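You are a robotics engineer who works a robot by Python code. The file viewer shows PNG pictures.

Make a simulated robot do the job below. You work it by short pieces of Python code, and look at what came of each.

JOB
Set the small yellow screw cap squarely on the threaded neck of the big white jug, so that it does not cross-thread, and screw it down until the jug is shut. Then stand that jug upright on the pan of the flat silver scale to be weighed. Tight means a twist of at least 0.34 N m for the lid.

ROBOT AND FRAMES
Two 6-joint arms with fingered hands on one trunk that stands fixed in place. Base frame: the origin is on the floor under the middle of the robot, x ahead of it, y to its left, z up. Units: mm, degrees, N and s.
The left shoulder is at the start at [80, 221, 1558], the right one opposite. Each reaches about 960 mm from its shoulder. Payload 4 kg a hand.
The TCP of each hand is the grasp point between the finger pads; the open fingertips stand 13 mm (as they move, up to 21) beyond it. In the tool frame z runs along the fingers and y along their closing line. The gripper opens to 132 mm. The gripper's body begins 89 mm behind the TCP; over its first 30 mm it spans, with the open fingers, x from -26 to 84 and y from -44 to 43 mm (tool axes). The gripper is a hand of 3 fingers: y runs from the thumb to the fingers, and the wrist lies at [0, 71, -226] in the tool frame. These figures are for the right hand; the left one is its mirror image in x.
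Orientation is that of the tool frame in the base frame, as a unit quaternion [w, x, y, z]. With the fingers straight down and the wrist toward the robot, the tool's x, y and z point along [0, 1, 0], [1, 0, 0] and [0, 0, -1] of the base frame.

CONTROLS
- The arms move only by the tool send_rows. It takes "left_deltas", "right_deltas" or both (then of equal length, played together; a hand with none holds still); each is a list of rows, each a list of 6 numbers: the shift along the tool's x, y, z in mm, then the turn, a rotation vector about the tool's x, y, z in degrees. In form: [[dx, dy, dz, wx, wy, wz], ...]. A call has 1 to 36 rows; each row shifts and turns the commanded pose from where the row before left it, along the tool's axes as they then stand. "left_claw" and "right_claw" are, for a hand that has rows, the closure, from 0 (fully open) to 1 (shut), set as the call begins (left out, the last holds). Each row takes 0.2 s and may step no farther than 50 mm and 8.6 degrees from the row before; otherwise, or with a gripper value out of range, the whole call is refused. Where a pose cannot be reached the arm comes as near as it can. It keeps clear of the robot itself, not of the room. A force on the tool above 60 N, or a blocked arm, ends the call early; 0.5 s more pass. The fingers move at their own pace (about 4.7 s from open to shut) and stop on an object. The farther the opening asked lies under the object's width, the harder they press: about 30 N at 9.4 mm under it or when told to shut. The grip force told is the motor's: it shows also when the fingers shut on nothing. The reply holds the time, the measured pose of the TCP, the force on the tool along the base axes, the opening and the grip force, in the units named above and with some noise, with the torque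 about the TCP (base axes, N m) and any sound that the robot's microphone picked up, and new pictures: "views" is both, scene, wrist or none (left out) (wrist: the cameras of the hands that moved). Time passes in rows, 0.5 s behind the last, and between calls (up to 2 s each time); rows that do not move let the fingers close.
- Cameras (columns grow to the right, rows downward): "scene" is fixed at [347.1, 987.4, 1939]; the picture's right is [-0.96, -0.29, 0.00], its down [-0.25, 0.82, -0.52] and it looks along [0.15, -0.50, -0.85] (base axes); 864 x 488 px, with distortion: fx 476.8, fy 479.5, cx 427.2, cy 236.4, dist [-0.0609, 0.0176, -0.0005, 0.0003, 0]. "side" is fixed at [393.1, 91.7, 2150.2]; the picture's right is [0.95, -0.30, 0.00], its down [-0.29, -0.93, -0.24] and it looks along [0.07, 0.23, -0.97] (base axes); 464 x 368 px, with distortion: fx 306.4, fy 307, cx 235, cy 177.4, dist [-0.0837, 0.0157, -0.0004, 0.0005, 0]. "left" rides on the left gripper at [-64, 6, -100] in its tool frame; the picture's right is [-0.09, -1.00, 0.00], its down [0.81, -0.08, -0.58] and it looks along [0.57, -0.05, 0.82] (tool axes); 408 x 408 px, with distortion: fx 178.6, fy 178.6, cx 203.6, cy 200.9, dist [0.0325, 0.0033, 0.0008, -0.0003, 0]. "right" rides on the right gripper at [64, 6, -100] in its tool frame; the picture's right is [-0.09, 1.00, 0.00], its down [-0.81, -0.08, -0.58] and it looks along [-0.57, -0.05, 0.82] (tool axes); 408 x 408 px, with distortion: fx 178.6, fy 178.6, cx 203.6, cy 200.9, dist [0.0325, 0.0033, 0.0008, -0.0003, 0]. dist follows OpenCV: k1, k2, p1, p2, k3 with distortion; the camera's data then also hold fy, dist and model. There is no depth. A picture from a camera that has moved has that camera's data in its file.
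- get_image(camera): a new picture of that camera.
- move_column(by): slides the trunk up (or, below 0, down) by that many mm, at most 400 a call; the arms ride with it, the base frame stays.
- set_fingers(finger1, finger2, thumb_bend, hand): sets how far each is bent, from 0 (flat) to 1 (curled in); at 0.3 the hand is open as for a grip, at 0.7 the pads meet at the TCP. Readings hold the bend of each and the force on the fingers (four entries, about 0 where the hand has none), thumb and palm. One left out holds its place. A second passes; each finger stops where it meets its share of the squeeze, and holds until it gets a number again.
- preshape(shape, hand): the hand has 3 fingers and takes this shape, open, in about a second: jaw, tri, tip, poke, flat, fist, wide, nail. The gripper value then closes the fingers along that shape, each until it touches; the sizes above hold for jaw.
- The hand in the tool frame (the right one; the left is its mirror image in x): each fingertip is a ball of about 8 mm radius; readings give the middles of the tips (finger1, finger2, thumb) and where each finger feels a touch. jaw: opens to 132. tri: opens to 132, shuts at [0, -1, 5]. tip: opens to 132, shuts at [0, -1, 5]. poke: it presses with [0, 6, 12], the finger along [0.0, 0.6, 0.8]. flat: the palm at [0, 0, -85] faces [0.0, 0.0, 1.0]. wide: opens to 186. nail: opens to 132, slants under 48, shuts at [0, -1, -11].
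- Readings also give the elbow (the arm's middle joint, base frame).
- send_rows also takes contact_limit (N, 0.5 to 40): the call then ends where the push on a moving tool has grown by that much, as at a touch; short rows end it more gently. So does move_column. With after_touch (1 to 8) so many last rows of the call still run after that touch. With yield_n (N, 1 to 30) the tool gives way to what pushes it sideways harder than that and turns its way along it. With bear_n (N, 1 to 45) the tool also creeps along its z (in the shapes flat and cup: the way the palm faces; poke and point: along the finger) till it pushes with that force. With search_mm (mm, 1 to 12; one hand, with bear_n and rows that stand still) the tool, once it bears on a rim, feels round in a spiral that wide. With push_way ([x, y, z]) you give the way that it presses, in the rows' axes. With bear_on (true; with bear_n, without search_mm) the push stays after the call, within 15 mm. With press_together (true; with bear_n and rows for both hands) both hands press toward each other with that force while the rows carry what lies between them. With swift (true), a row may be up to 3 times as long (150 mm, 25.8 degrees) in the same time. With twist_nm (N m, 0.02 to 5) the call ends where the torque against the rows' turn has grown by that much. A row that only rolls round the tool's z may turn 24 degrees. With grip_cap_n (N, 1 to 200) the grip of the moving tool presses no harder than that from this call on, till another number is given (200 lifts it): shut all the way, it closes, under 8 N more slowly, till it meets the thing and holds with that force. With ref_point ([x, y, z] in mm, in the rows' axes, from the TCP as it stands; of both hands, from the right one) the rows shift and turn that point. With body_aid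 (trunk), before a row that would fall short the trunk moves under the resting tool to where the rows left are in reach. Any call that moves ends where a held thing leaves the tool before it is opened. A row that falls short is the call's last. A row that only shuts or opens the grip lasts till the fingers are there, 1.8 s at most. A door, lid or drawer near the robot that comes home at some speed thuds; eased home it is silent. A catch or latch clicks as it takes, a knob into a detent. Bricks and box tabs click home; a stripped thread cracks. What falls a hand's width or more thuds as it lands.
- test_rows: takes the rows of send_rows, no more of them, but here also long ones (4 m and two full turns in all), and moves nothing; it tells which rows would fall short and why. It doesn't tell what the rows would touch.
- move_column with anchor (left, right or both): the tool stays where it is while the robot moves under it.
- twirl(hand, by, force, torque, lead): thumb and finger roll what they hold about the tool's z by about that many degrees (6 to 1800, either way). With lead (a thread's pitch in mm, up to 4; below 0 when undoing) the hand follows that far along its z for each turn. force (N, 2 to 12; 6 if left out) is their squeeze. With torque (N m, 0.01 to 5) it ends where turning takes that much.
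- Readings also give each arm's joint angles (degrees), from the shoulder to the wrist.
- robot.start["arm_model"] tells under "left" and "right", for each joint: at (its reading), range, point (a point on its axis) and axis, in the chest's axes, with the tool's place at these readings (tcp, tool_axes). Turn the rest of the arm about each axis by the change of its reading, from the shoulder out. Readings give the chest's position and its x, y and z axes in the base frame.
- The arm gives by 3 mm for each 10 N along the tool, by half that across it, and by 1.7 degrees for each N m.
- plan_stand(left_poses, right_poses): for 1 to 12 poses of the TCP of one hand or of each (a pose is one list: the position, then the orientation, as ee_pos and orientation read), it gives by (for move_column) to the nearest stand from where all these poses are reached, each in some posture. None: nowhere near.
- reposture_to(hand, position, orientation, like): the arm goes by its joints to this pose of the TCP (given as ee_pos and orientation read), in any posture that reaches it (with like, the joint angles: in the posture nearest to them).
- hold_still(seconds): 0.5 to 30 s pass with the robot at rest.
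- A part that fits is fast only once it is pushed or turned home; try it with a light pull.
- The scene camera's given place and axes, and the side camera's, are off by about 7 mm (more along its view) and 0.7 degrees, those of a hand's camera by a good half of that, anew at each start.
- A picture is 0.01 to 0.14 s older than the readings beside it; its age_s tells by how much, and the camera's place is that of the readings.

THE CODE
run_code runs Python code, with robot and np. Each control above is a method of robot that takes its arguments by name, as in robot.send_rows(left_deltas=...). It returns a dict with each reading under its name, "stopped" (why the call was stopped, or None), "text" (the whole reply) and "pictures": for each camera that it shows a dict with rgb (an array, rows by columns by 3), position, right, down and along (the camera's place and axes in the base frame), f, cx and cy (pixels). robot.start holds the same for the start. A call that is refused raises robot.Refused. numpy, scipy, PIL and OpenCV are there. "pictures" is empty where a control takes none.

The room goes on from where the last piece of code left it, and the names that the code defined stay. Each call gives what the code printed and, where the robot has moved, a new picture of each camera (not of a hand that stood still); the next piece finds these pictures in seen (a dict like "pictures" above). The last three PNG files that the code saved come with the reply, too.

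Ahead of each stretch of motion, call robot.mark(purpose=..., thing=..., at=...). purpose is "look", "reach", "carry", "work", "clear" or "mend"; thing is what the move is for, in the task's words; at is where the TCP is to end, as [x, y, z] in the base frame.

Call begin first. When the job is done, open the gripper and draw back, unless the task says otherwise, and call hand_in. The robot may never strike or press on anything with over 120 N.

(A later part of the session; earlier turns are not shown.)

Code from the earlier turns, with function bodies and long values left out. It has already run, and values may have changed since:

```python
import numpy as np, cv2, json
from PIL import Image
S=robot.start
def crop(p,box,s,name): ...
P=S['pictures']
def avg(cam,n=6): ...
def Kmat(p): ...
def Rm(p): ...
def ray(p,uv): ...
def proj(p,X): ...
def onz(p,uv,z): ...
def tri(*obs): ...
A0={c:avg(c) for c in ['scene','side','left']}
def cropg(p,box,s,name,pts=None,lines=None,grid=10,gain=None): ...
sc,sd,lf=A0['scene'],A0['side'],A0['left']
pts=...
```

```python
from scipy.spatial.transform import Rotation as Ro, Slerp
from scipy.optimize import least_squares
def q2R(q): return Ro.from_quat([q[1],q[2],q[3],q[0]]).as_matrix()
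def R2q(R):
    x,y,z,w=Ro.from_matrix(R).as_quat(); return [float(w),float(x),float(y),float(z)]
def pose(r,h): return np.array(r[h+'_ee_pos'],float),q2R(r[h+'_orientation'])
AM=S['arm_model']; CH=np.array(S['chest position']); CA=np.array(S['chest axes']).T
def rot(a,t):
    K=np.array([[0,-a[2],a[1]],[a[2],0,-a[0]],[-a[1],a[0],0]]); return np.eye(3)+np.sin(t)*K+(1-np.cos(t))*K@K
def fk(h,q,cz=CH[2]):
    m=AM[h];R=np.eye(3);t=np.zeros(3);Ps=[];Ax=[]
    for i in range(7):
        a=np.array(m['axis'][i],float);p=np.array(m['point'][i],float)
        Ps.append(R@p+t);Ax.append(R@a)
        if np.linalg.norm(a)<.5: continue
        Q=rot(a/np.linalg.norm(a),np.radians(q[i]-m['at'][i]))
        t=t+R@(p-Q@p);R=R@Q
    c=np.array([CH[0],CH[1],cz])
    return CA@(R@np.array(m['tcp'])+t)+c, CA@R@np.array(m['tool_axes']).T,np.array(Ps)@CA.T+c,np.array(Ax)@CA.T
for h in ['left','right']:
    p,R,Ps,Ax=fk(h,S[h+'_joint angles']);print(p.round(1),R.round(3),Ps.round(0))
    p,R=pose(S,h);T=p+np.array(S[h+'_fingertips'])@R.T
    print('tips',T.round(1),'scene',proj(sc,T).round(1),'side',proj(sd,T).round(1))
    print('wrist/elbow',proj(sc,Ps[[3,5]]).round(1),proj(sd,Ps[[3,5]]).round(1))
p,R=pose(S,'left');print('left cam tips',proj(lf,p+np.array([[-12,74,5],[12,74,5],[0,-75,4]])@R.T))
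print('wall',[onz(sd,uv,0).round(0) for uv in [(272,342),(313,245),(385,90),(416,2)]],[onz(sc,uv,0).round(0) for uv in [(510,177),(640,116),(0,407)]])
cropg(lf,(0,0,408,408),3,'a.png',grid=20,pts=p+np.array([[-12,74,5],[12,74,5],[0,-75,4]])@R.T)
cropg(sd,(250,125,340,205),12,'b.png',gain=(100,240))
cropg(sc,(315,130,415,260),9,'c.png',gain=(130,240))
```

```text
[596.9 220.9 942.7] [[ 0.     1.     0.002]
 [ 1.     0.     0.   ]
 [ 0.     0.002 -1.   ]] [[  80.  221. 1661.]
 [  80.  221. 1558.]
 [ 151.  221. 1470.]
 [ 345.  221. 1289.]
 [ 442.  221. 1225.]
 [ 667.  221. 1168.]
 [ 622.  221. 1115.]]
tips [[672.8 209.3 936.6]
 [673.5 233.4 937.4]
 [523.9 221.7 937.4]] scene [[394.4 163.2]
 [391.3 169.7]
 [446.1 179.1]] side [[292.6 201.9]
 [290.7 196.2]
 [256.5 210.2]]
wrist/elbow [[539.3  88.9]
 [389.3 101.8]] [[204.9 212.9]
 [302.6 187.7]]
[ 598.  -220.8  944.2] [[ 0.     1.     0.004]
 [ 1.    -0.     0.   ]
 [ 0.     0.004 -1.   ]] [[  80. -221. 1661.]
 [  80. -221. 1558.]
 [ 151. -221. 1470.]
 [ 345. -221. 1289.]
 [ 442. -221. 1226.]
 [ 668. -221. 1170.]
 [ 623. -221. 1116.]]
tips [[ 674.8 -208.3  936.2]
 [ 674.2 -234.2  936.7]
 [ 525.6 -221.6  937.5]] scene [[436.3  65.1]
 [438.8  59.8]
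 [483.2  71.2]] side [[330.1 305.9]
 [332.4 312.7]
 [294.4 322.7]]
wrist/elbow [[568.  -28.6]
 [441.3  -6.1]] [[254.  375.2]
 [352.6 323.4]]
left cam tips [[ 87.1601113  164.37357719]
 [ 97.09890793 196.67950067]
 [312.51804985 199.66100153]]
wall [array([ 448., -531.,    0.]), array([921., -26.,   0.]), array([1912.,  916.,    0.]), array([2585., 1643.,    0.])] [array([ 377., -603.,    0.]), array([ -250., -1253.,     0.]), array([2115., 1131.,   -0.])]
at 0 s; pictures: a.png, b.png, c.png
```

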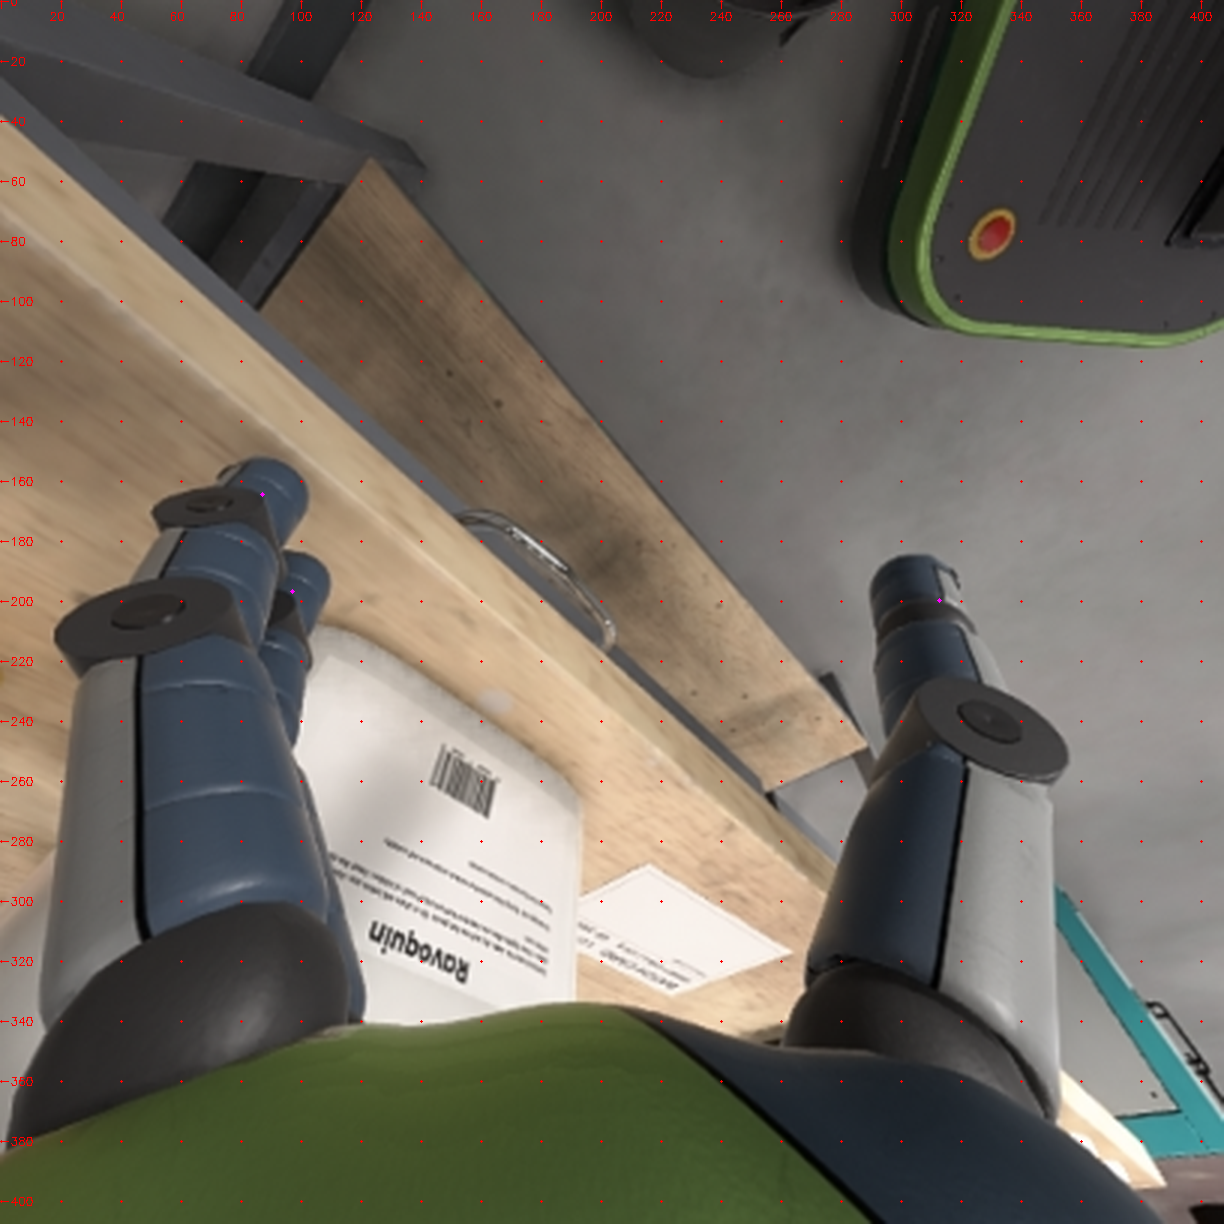

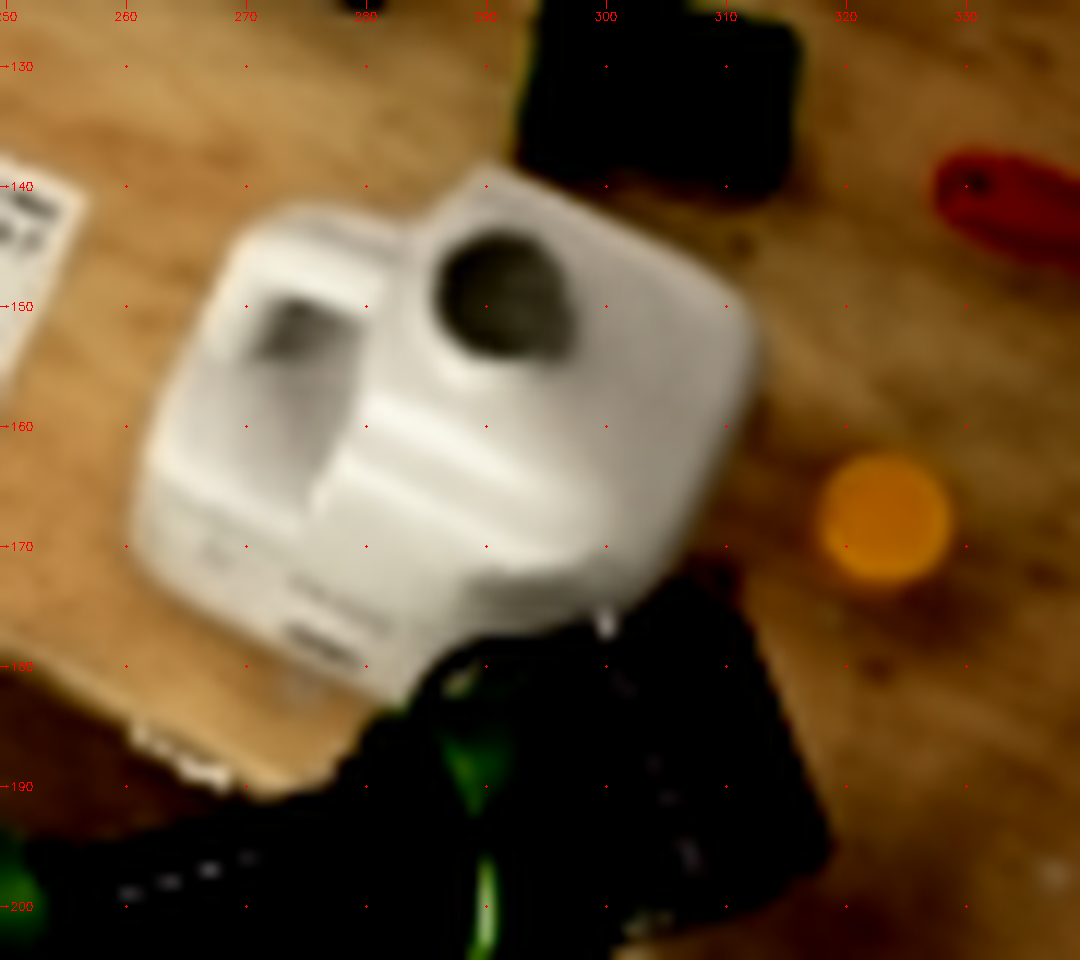

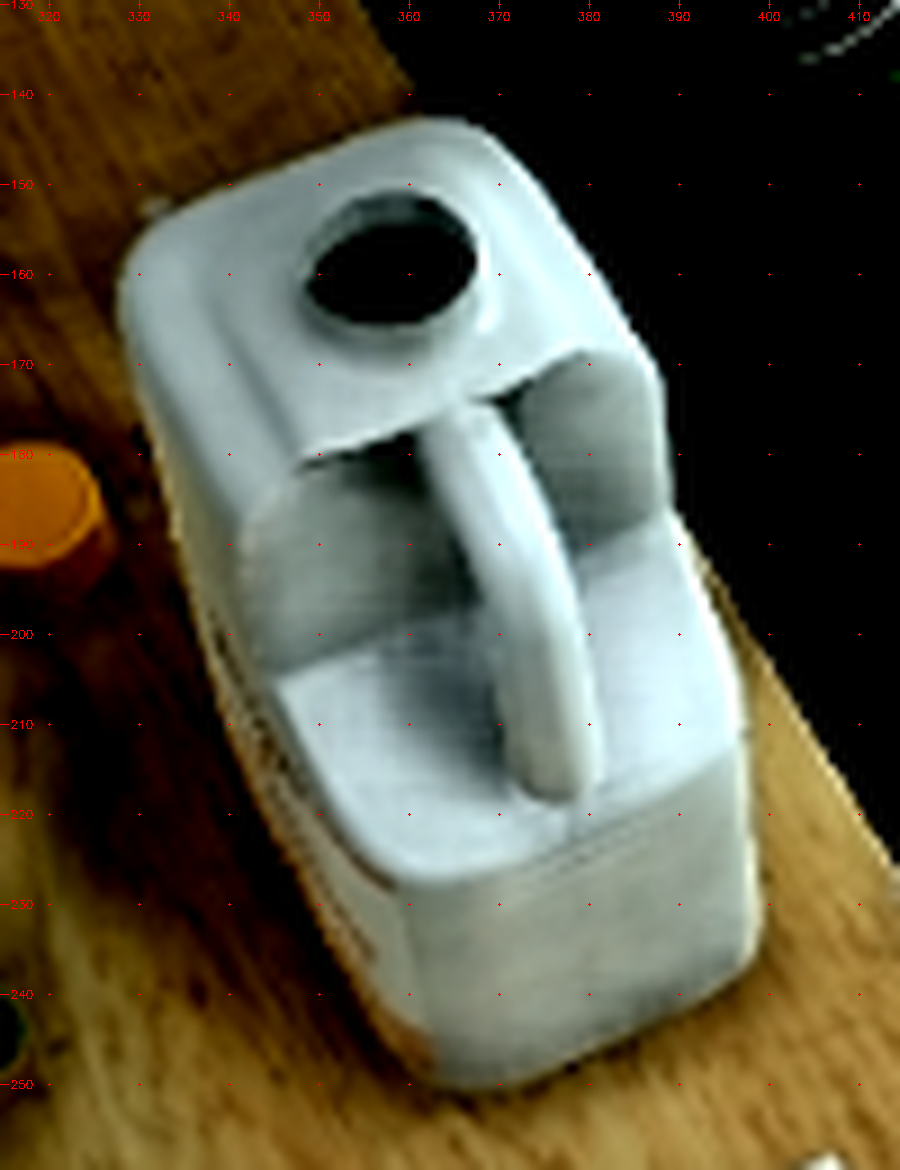

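```python
A0['right']=avg('right',4); rt=A0['right']
def multi(items,name,s=12,w=14):
    ims=[]
    for p,uv in items:
        b=(int(uv[0])-w,int(uv[1])-w,int(uv[0])+w,int(uv[1])+w)
        cropg(p,b,s,'/tmp/t.png',grid=5); im=np.array(Image.open('/tmp/t.png'))
        cv2.drawMarker(im,(int((uv[0]-b[0]+.5)*s),int((uv[1]-b[1]+.5)*s)),(0,255,255),cv2.MARKER_CROSS,12,1); ims.append(im)
    n=4
    while len(ims)%n: ims.append(np.zeros_like(ims[0]))
    Image.fromarray(np.vstack([np.hstack(ims[i:i+n]) for i in range(0,len(ims),n)])).save(name)
multi([(sc,(537.3,292.3)),(sd,(196.3,259.2)),(lf,(330.3,77.5)),(sc,(548,235)),(sd,(209.3,303.7)),(rt,(74.5,78.5)),(sd,(296,324.5)),(sc,(482,70)),(sc,(445,178.5)),(sc,(474.3,348)),(sd,(188.3,139.4)),(sc,(298,142.3)),(sd,(337.4,197.3)),(sd,(274.5,181.7)),(lf,(164.3,233.3)),(sc,(132,193))],'a.png')
multi([(sc,pts['card_a'][0]),(sd,pts['card_a'][1]),(lf,pts['card_a'][2]),(sc,pts['card_d'][0]),(sc,pts['card_b'][0]),(sd,pts['card_b'][1]),(lf,pts['card_b'][2]),(sd,pts['card_d'][1]),(sc,pts['card_c'][0]),(sd,pts['card_c'][1]),(lf,pts['card_c'][2]),(sd,pts['tab2'][1]),(sc,pts['tab1'][0]),(sd,pts['tab1'][1]),(sc,pts['cap'][0]),(sd,pts['cap'][1])],'b.png')
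```

```text
at 0 s; pictures: a.png, t.png, b.png
```

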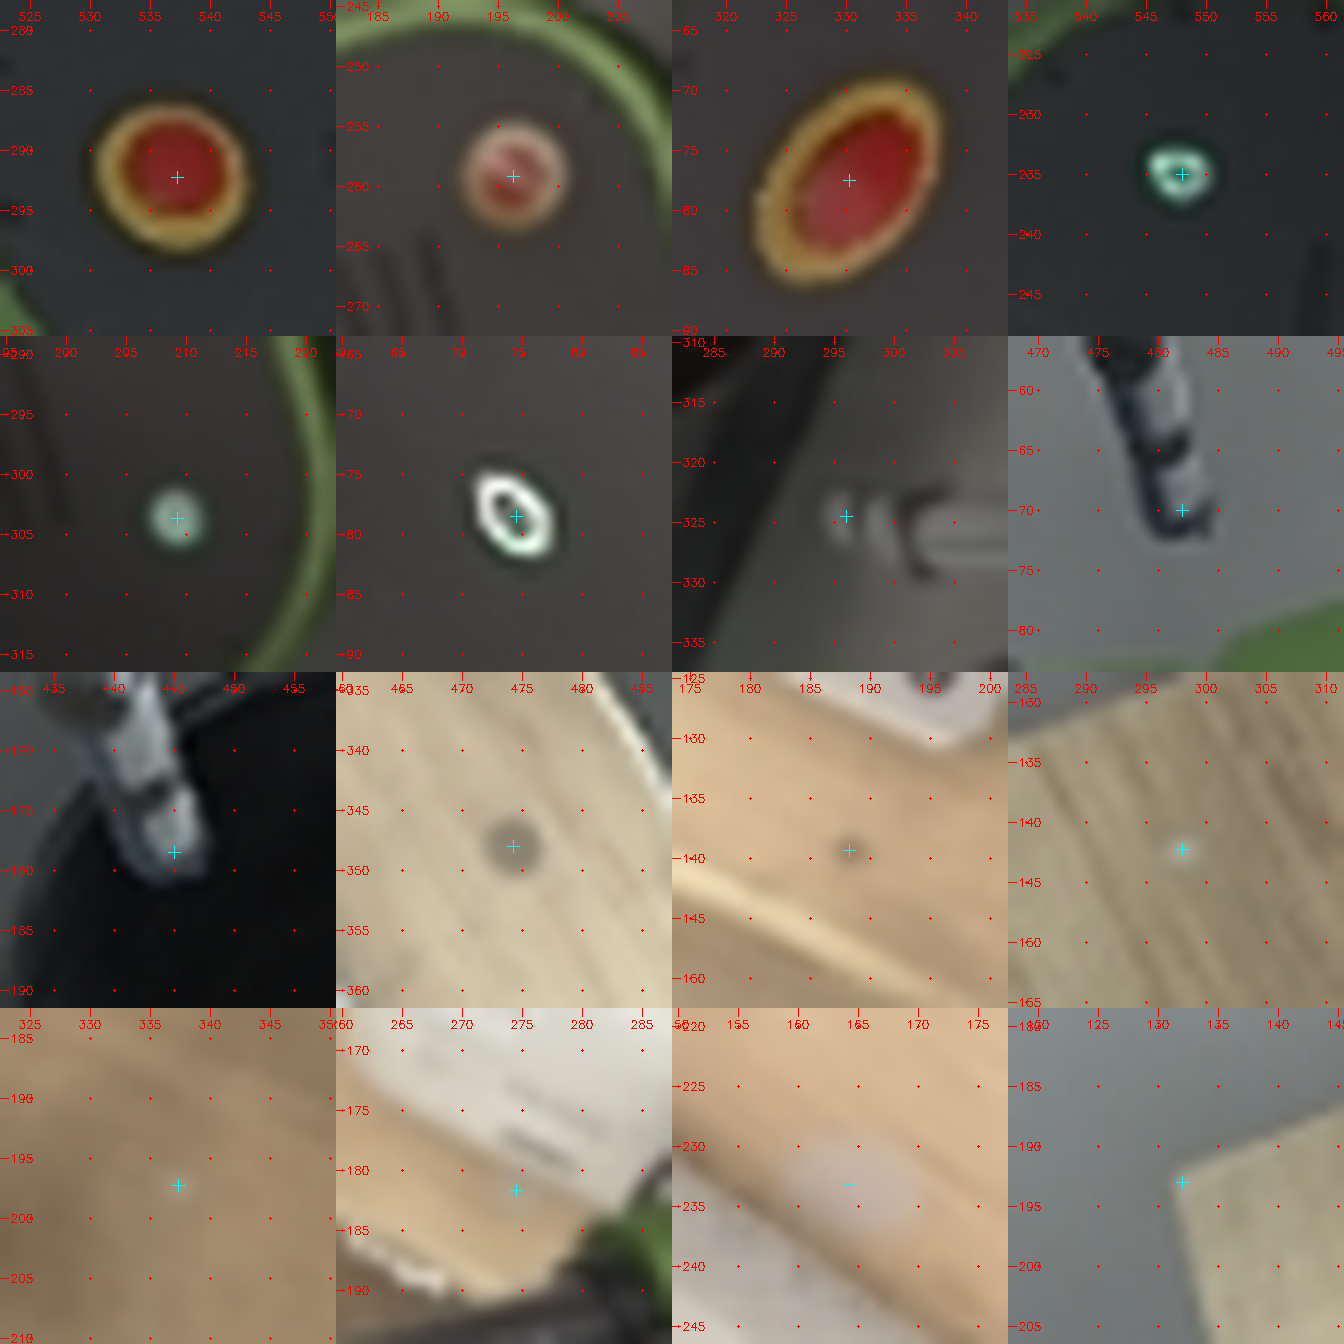

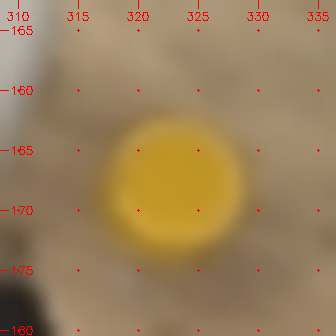

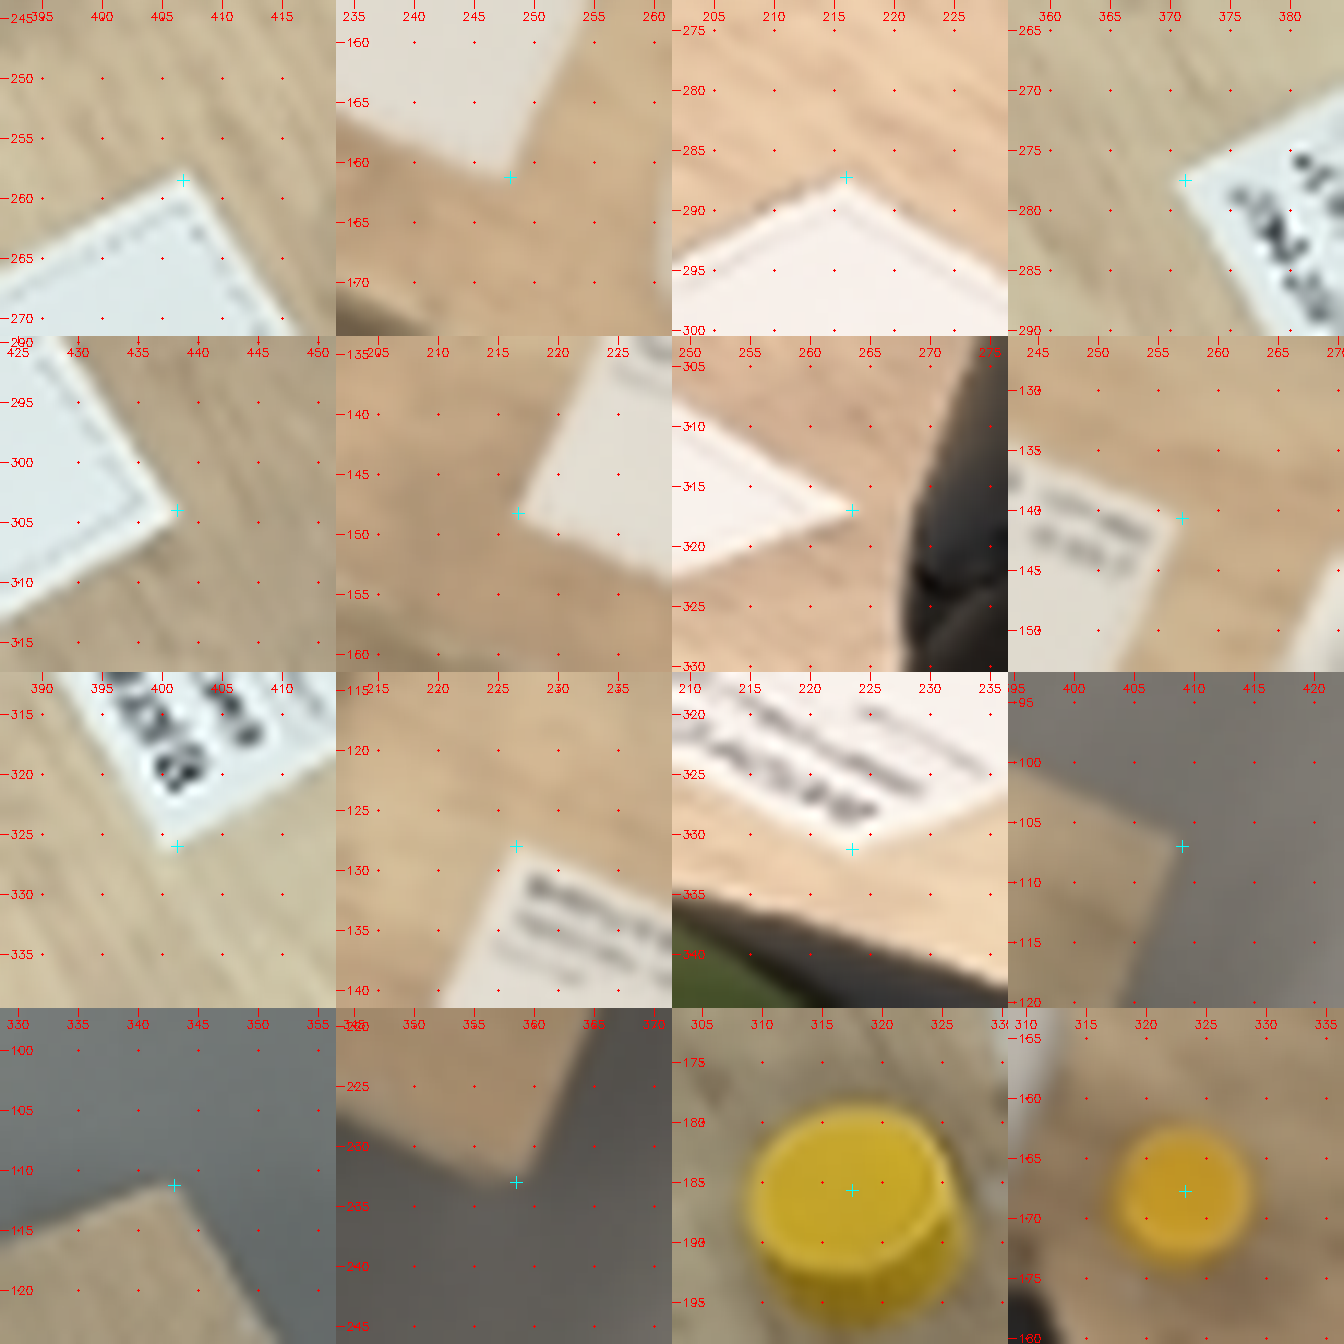

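```python
for c in A0: A0[c]['cam']=c
COR={c:np.zeros(6) for c in ['scene','side','left','right']}
def cor(p,d=None):
    d=COR[p['cam']] if d is None else d
    R=Rm(p).T; q=dict(p); q['position']=np.array(p['position'])+R@d[:3]
    R2=R@Ro.from_rotvec(np.radians(d[3:])).as_matrix(); q['right'],q['down'],q['along']=R2.T; return q
# name: (kind, [(pic,uv,sigma)])
OB={'estop':('free',[(sc,(536.9,292.3),.4),(sd,(196.4,259.2),.4),(lf,(330.1,77.7),.5)]),
'led':('free',[(sc,(547.8,235),.4),(sd,(209.3,303.7),.4),(rt,(74.3,78.4),.5)]),
'ca':('tab',[(sc,(406.9,257.6),.4),(sd,(248,161.8),.4),(lf,(216,287.3),.5)]),
'cb':('tab',[(sc,(438.7,304.4),.4),(sd,(216.5,148.6),.4),(lf,(263.8,317),.5)]),
'cc':('tab',[(sc,(400.4,326.8),.4),(sd,(226.4,127.8),.4),(lf,(223.5,331.6),.5)]),
'cd':('tab',[(sc,(370.1,277.3),.4),(sd,(257,140.7),.4)]),
's1':('tab',[(sc,(474.4,348.1),.4),(sd,(188.3,139.4),.4)]),
's2':('tab',[(sc,(298,142.3),.4),(sd,(337.4,197.3),.4)]),
's3':('tab',[(lf,(164.6,233.3),.6),(sd,(274.5,181.9),.6)]),
't2':('tab',[(sc,(131.2,192.3),.8),(sd,(409.3,106.3),.8)]),
't1':('tab',[(sc,(343.2,110.6),.8),(sd,(358.8,234.0),.8)]),
}
pl,Rl=pose(S,'left');pr,Rr=pose(S,'right')
KN=[(pl+Rl@[0,-75,4],sc,(444.3,178.2),.8),(pr+Rr@[0,-75,4],sc,(481.3,69.7),.8),(pr+Rr@[0,-75,4],sd,(295.8,324.5),1.0),(pr+Rr@[12,74,5],sc,(434.5,63),1.0),
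(pl+Rl@[-12,74,5],lf,(87.5,166),2),(pl+Rl@[12,74,5],lf,(97.5,195),2),(pl+Rl@[0,-75,4],lf,(305,197),6)]
def BA(OB,KN,verbose=True):
    cams=list(COR);names=list(OB)
    X0=[tri(*[(p,uv) for p,uv,s in OB[n][1]])[0] for n in names]
    x0=np.r_[np.zeros(24),875,np.ravel(X0)]
    def res(x):
        D={c:x[6*i:6*i+6] for i,c in enumerate(cams)};r=[]
        for c in cams:
            k=1 if c in('scene','side') else .55
            r+=list(D[c]/(k*np.array([4,4,7,.4,.4,.4])))
        X=x[25:].reshape(-1,3)
        for n,P_ in zip(names,X):
            for p,uv,s in OB[n][1]: r+=list((proj(cor(p,D[p['cam']]),P_)[0]-uv)/s)
            if OB[n][0]=='tab': r.append((P_[2]-x[24])/.4)
        for P_,p,uv,s in KN: r+=list((proj(cor(p,D[p['cam']]),P_)[0]-uv)/s)
        return np.array(r)
    o=least_squares(res,x0);x=o.x
    sg=np.sqrt(np.diag(np.linalg.inv(o.jac.T@o.jac)))
    for i,c in enumerate(cams): COR[c]=x[6*i:6*i+6]
    if verbose:
        print('cost',o.cost,len(o.fun)-len(x),'table',x[24].round(1),sg[24].round(1))
        for c in cams: print(c,COR[c].round(2))
        for n,P_,s in zip(names,x[25:].reshape(-1,3),sg[25:].reshape(-1,3)): print(n,P_.round(1),s.round(1))
    return x[24],dict(zip(names,x[25:].reshape(-1,3)))
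ZT,XP=BA(OB,KN)
c1,c2,c3=cor(sc),cor(sd),cor(lf)
for k,v in {'cap':((317.3,185.6),(323.3,167.7)),'neck':((358.1,158.2),(291.8,148.8)),'stepnear':((389.3,186.3),(275.5,167)),'topfar':((348,180.5),(290,137.8)),'topnear':((379,168.5),(280,158)),'hroot':((365,175),(282.5,147)),'btn':((448.4,361),(195.3,124.3))}.items():
    print(k,tri((c1,v[0]),(c2,v[1])))
print('base near',[onz(c3,uv,ZT+4).round(0) for uv in [(110,208),(125,214),(155,234),(185,255),(193,268)]])
print('base scene',[onz(c1,uv,ZT+4).round(0) for uv in [(362,250),(370,250.7),(385,244.5),(396,238.5),(399,232)]])
print('cap',[onz(c1,uv,ZT+24).round(0) for uv in [(308.8,187),(325.8,184.5),(318,178.6),(316.5,192.7)]],onz(c1,(318.3,197.2),ZT))
```

```text
cost 847.9024106834873 43 table 888.4 1.8
scene [-5.53  4.37 47.03  0.21  0.78  0.25]
side [  7.17  -2.28 -26.09   0.12  -0.35  -0.83]
left [  3.43   2.29 -10.85  -0.09   0.18  -0.13]
right [ 1.93  1.72  7.48 -0.38  0.41  0.01]
estop [156.  126.4 267.7] [2.9 2.5 6.5]
led [ 154.4 -147.   253.7] [2.8 3.  6.6]
ca [553.4 443.5 888.1] [1.3 1.8 1.7]
cb [444.5 540.3 888.3] [1.6 2.1 1.8]
cc [513.  617.6 888.5] [1.6 2.3 1.8]
cd [620.3 520.7 888.5] [1.7 2.1 1.8]
s1 [341.6 618.1 888.5] [1.9 2.3 1.8]
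s2 [932.6 185.5 888.7] [2.2 2.1 1.8]
s3 [637.1 322.2 888.4] [1.2 1.6 1.8]
t2 [1331.3  464.6  888.4] [4.4 3.5 1.8]
t1 [893.1  14.6 888.3] [2.7 2.9 1.8]
cap (array([849.3, 316.2, 907.6]), [14.1, 14.1])
neck (array([ 684.6,  374.2, 1132.5]), [12.0, 12.0])
stepnear (array([ 629.2,  351.8, 1027.9]), [11.6, 11.6])
topfar (array([ 694.9,  421.3, 1113.2]), [15.0, 15.0])
topnear (array([ 642.8,  363. , 1098.9]), [9.9, 9.9])
hroot (array([ 661.8,  397. , 1111.1]), [10.5, 10.5])
btn (array([387.7, 669.2, 915.7]), [1.3, 1.3])
base near [array([694., 283., 892.]), array([679., 291., 892.]), array([647., 320., 892.]), array([609., 357., 892.]), array([596., 386., 892.])]
base scene [array([660., 458., 892.]), array([641., 454., 892.]), array([612., 427., 892.]), array([591., 404., 892.]), array([590., 384., 892.])]
cap [array([851., 331., 912.]), array([812., 311., 912.]), array([839., 299., 912.]), array([825., 343., 912.])] [825.63418387 339.39110426 888.4014721 ]
at 0 s; pictures: none, as the robot has not moved
```

```python
OB['s2']=('tab',[(sc,(298,142.3),.4),(sd,(362,191.2),.7)])
OB['s4']=('tab',[(sc,(332,153),.8),(sd,(337.4,197.3),.4)])
ZT,XP=BA(OB,KN)
c1,c2,c3=cor(sc),cor(sd),cor(lf)
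for k,v in {'cap':((317.3,185.6),(323.3,167.7)),'neck':((358.1,158.2),(291.8,148.8)),'stepnear':((389.3,186.3),(275.5,167)),'topfar':((348,180.5),(290,137.8)),'topnear':((379,168.5),(280,158)),'hroot':((365,175),(282.5,147)),'btn':((448.4,361),(195.3,124.3))}.items():
    print(k,tri((c1,v[0]),(c2,v[1])))
print('base near',[onz(c3,uv,ZT+4).round(0) for uv in [(110,208),(125,214),(155,234),(185,255),(193,268)]])
print('base scene',[onz(c1,uv,ZT+4).round(0) for uv in [(362,250),(370,250.7),(385,244.5),(396,238.5),(399,232)]])
print('cap',[onz(c1,uv,ZT+24).round(0) for uv in [(308.8,187),(325.8,184.5),(318,178.6),(316.5,192.7)]],onz(c1,(318.3,197.2),ZT))
```

```text
cost 4.966536595205799 45 table 879.0 1.8
scene [ 0.29 -0.43  3.31 -0.13  0.23  0.01]
side [-0.31 -1.27  0.23  0.2  -0.25  0.06]
left [ 1.15  0.34 -3.03 -0.04  0.12  0.07]
right [ 0.77 -0.38  0.88  0.02  0.11  0.09]
estop [153.7 132.8 259.3] [2.9 2.5 6.6]
led [ 154.4 -132.9  264.2] [2.8 3.  6.6]
ca [556.8 446.7 879.1] [1.3 1.8 1.7]
cb [445.7 545.6 879. ] [1.6 2.1 1.8]
cc [515.8 625.1 879. ] [1.7 2.4 1.8]
cd [626.9 525.5 879.1] [1.7 2.1 1.8]
s1 [338.4 625.2 879. ] [1.9 2.4 1.8]
s2 [983.3 172.7 879.1] [2.5 2.4 1.8]
s3 [639.  326.4 879. ] [1.2 1.6 1.8]
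t2 [1361.2  473.4  879. ] [4.5 3.6 1.8]
t1 [902.1  12.6 879. ] [2.8 2.9 1.8]
s4 [870.8 182.2 879. ] [2.2 2.2 1.8]
cap (array([852.9, 317.8, 901.9]), [0.3, 0.3])
neck (array([ 685. ,  373.4, 1134.3]), [1.3, 1.3])
stepnear (array([ 629. ,  352.6, 1028.9]), [3.0, 3.0])
topfar (array([ 696.8,  420.6, 1111.2]), [4.4, 4.4])
topnear (array([ 642.6,  362.9, 1101.2]), [0.7, 0.7])
hroot (array([ 662.5,  396.4, 1111.4]), [0.8, 0.8])
btn (array([387.3, 676.2, 897. ]), [0.6, 0.6])
base near [array([698., 287., 883.]), array([682., 295., 883.]), array([650., 324., 883.]), array([611., 362., 883.]), array([598., 391., 883.])]
base scene [array([672., 461., 883.]), array([652., 457., 883.]), array([621., 429., 883.]), array([600., 404., 883.]), array([599., 383., 883.])]
cap [array([873., 329., 903.]), array([832., 309., 903.]), array([860., 296., 903.]), array([845., 341., 903.])] [846.01350759 338.65523584 879.0367583 ]
at 0 s; pictures: none, as the robot has not moved
```

```python
def circ(c,r,n=40):
    t=np.linspace(0,2*np.pi,n);return np.array(c)+np.c_[r*np.cos(t),r*np.sin(t),0*t]
JC=np.array([686.,372.]);JT=-43.
def J(a,b,z,JC_=None,JT_=None):
    c=JC if JC_ is None else JC_; t=np.radians(JT if JT_ is None else JT_)
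    return np.array([c[0]+a*np.cos(t)-b*np.sin(t),c[1]+a*np.sin(t)+b*np.cos(t),z])
def rrect(a0,a1,w,r,z,**k):
    o=[]
    for (ca,cb,t0) in [(a1-r,w-r,0),(a0+r,w-r,90),(a0+r,-w+r,180),(a1-r,-w+r,270)]:
        for t in np.radians(np.linspace(t0,t0+90,6)): o.append(J(ca+r*np.cos(t),cb+r*np.sin(t),z,**k))
    o.append(o[0]);o=np.array(o)
    return np.vstack([np.linspace(o[i],o[i+1],4) for i in range(len(o)-1)])
def jugl(**k):
    return [rrect(-84,84,59,22,ZT+5,**k),rrect(-84,84,59,22,1030,**k),rrect(-27,84,59,22,1085,**k),circ(J(0,0,1134,**k),20),np.array([J(-27,0,1103,**k),J(-55,0,1098,**k),J(-72,0,1075,**k),J(-72,0,1030,**k)]),np.array([J(-27,-59,1030,**k),J(-27,59,1030,**k)])]
L=jugl()+[circ([853,318,903],23),circ([853,318,879],23)]
cropg(c1,(295,125,425,260),8,'a.png',lines=L)
cropg(c2,(250,125,340,205),12,'b.png',lines=L)
cropg(c3,(0,150,300,408),4,'c.png',grid=20,lines=[L[0],L[-1],L[-2]])
print('scale',[onz(c1,uv,896).round(0) for uv in [(452.3,345.3),(491,413),(398.5,468),(363,392.3)]])
print('scale',[onz(c2,uv,896).round(0) for uv in [(198,132.5),(166.5,116),(189.5,79),(221.5,92.5)]])
print('display',[onz(c1,uv,896).round(0) for uv in [(449.5,373.5),(464,398),(458,369)]])
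print('tubes',onz(c2,(191,63),ZT),onz(c2,(185,29),ZT+235),onz(c2,(145,92),ZT),onz(c2,(130,61),ZT+235))
print('stamp',tri((c1,(332,338)),(c2,(247.3,97))))
print('wall',[((lambda X:(X[0]-X[1])/2**.5)(onz(c2,uv,0))).round(0) for uv in [(272,342),(313,245),(385,90),(416,2)]])
```

```text
scale [array([388., 639., 896.]), array([272., 757., 896.]), array([425., 913., 896.]), array([544., 794., 896.])]
scale [array([389., 636., 896.]), array([275., 756., 896.]), array([423., 904., 896.]), array([544., 791., 896.])]
display [array([377., 702., 896.]), array([334., 744., 896.]), array([362., 687., 896.])]
tubes [453.01847576 997.5085081  879.0367583 ] [ 460.59738784  993.67371667 1114.0367583 ] [206.94898743 915.34456642 879.0367583 ] [ 214.4094944   917.35069102 1114.0367583 ]
stamp (array([640.8, 712.4, 937.7]), [0.4, 0.4])
wall [np.float64(679.0), np.float64(657.0), np.float64(690.0), np.float64(653.0)]
at 0 s; pictures: a.png, b.png, c.png
```

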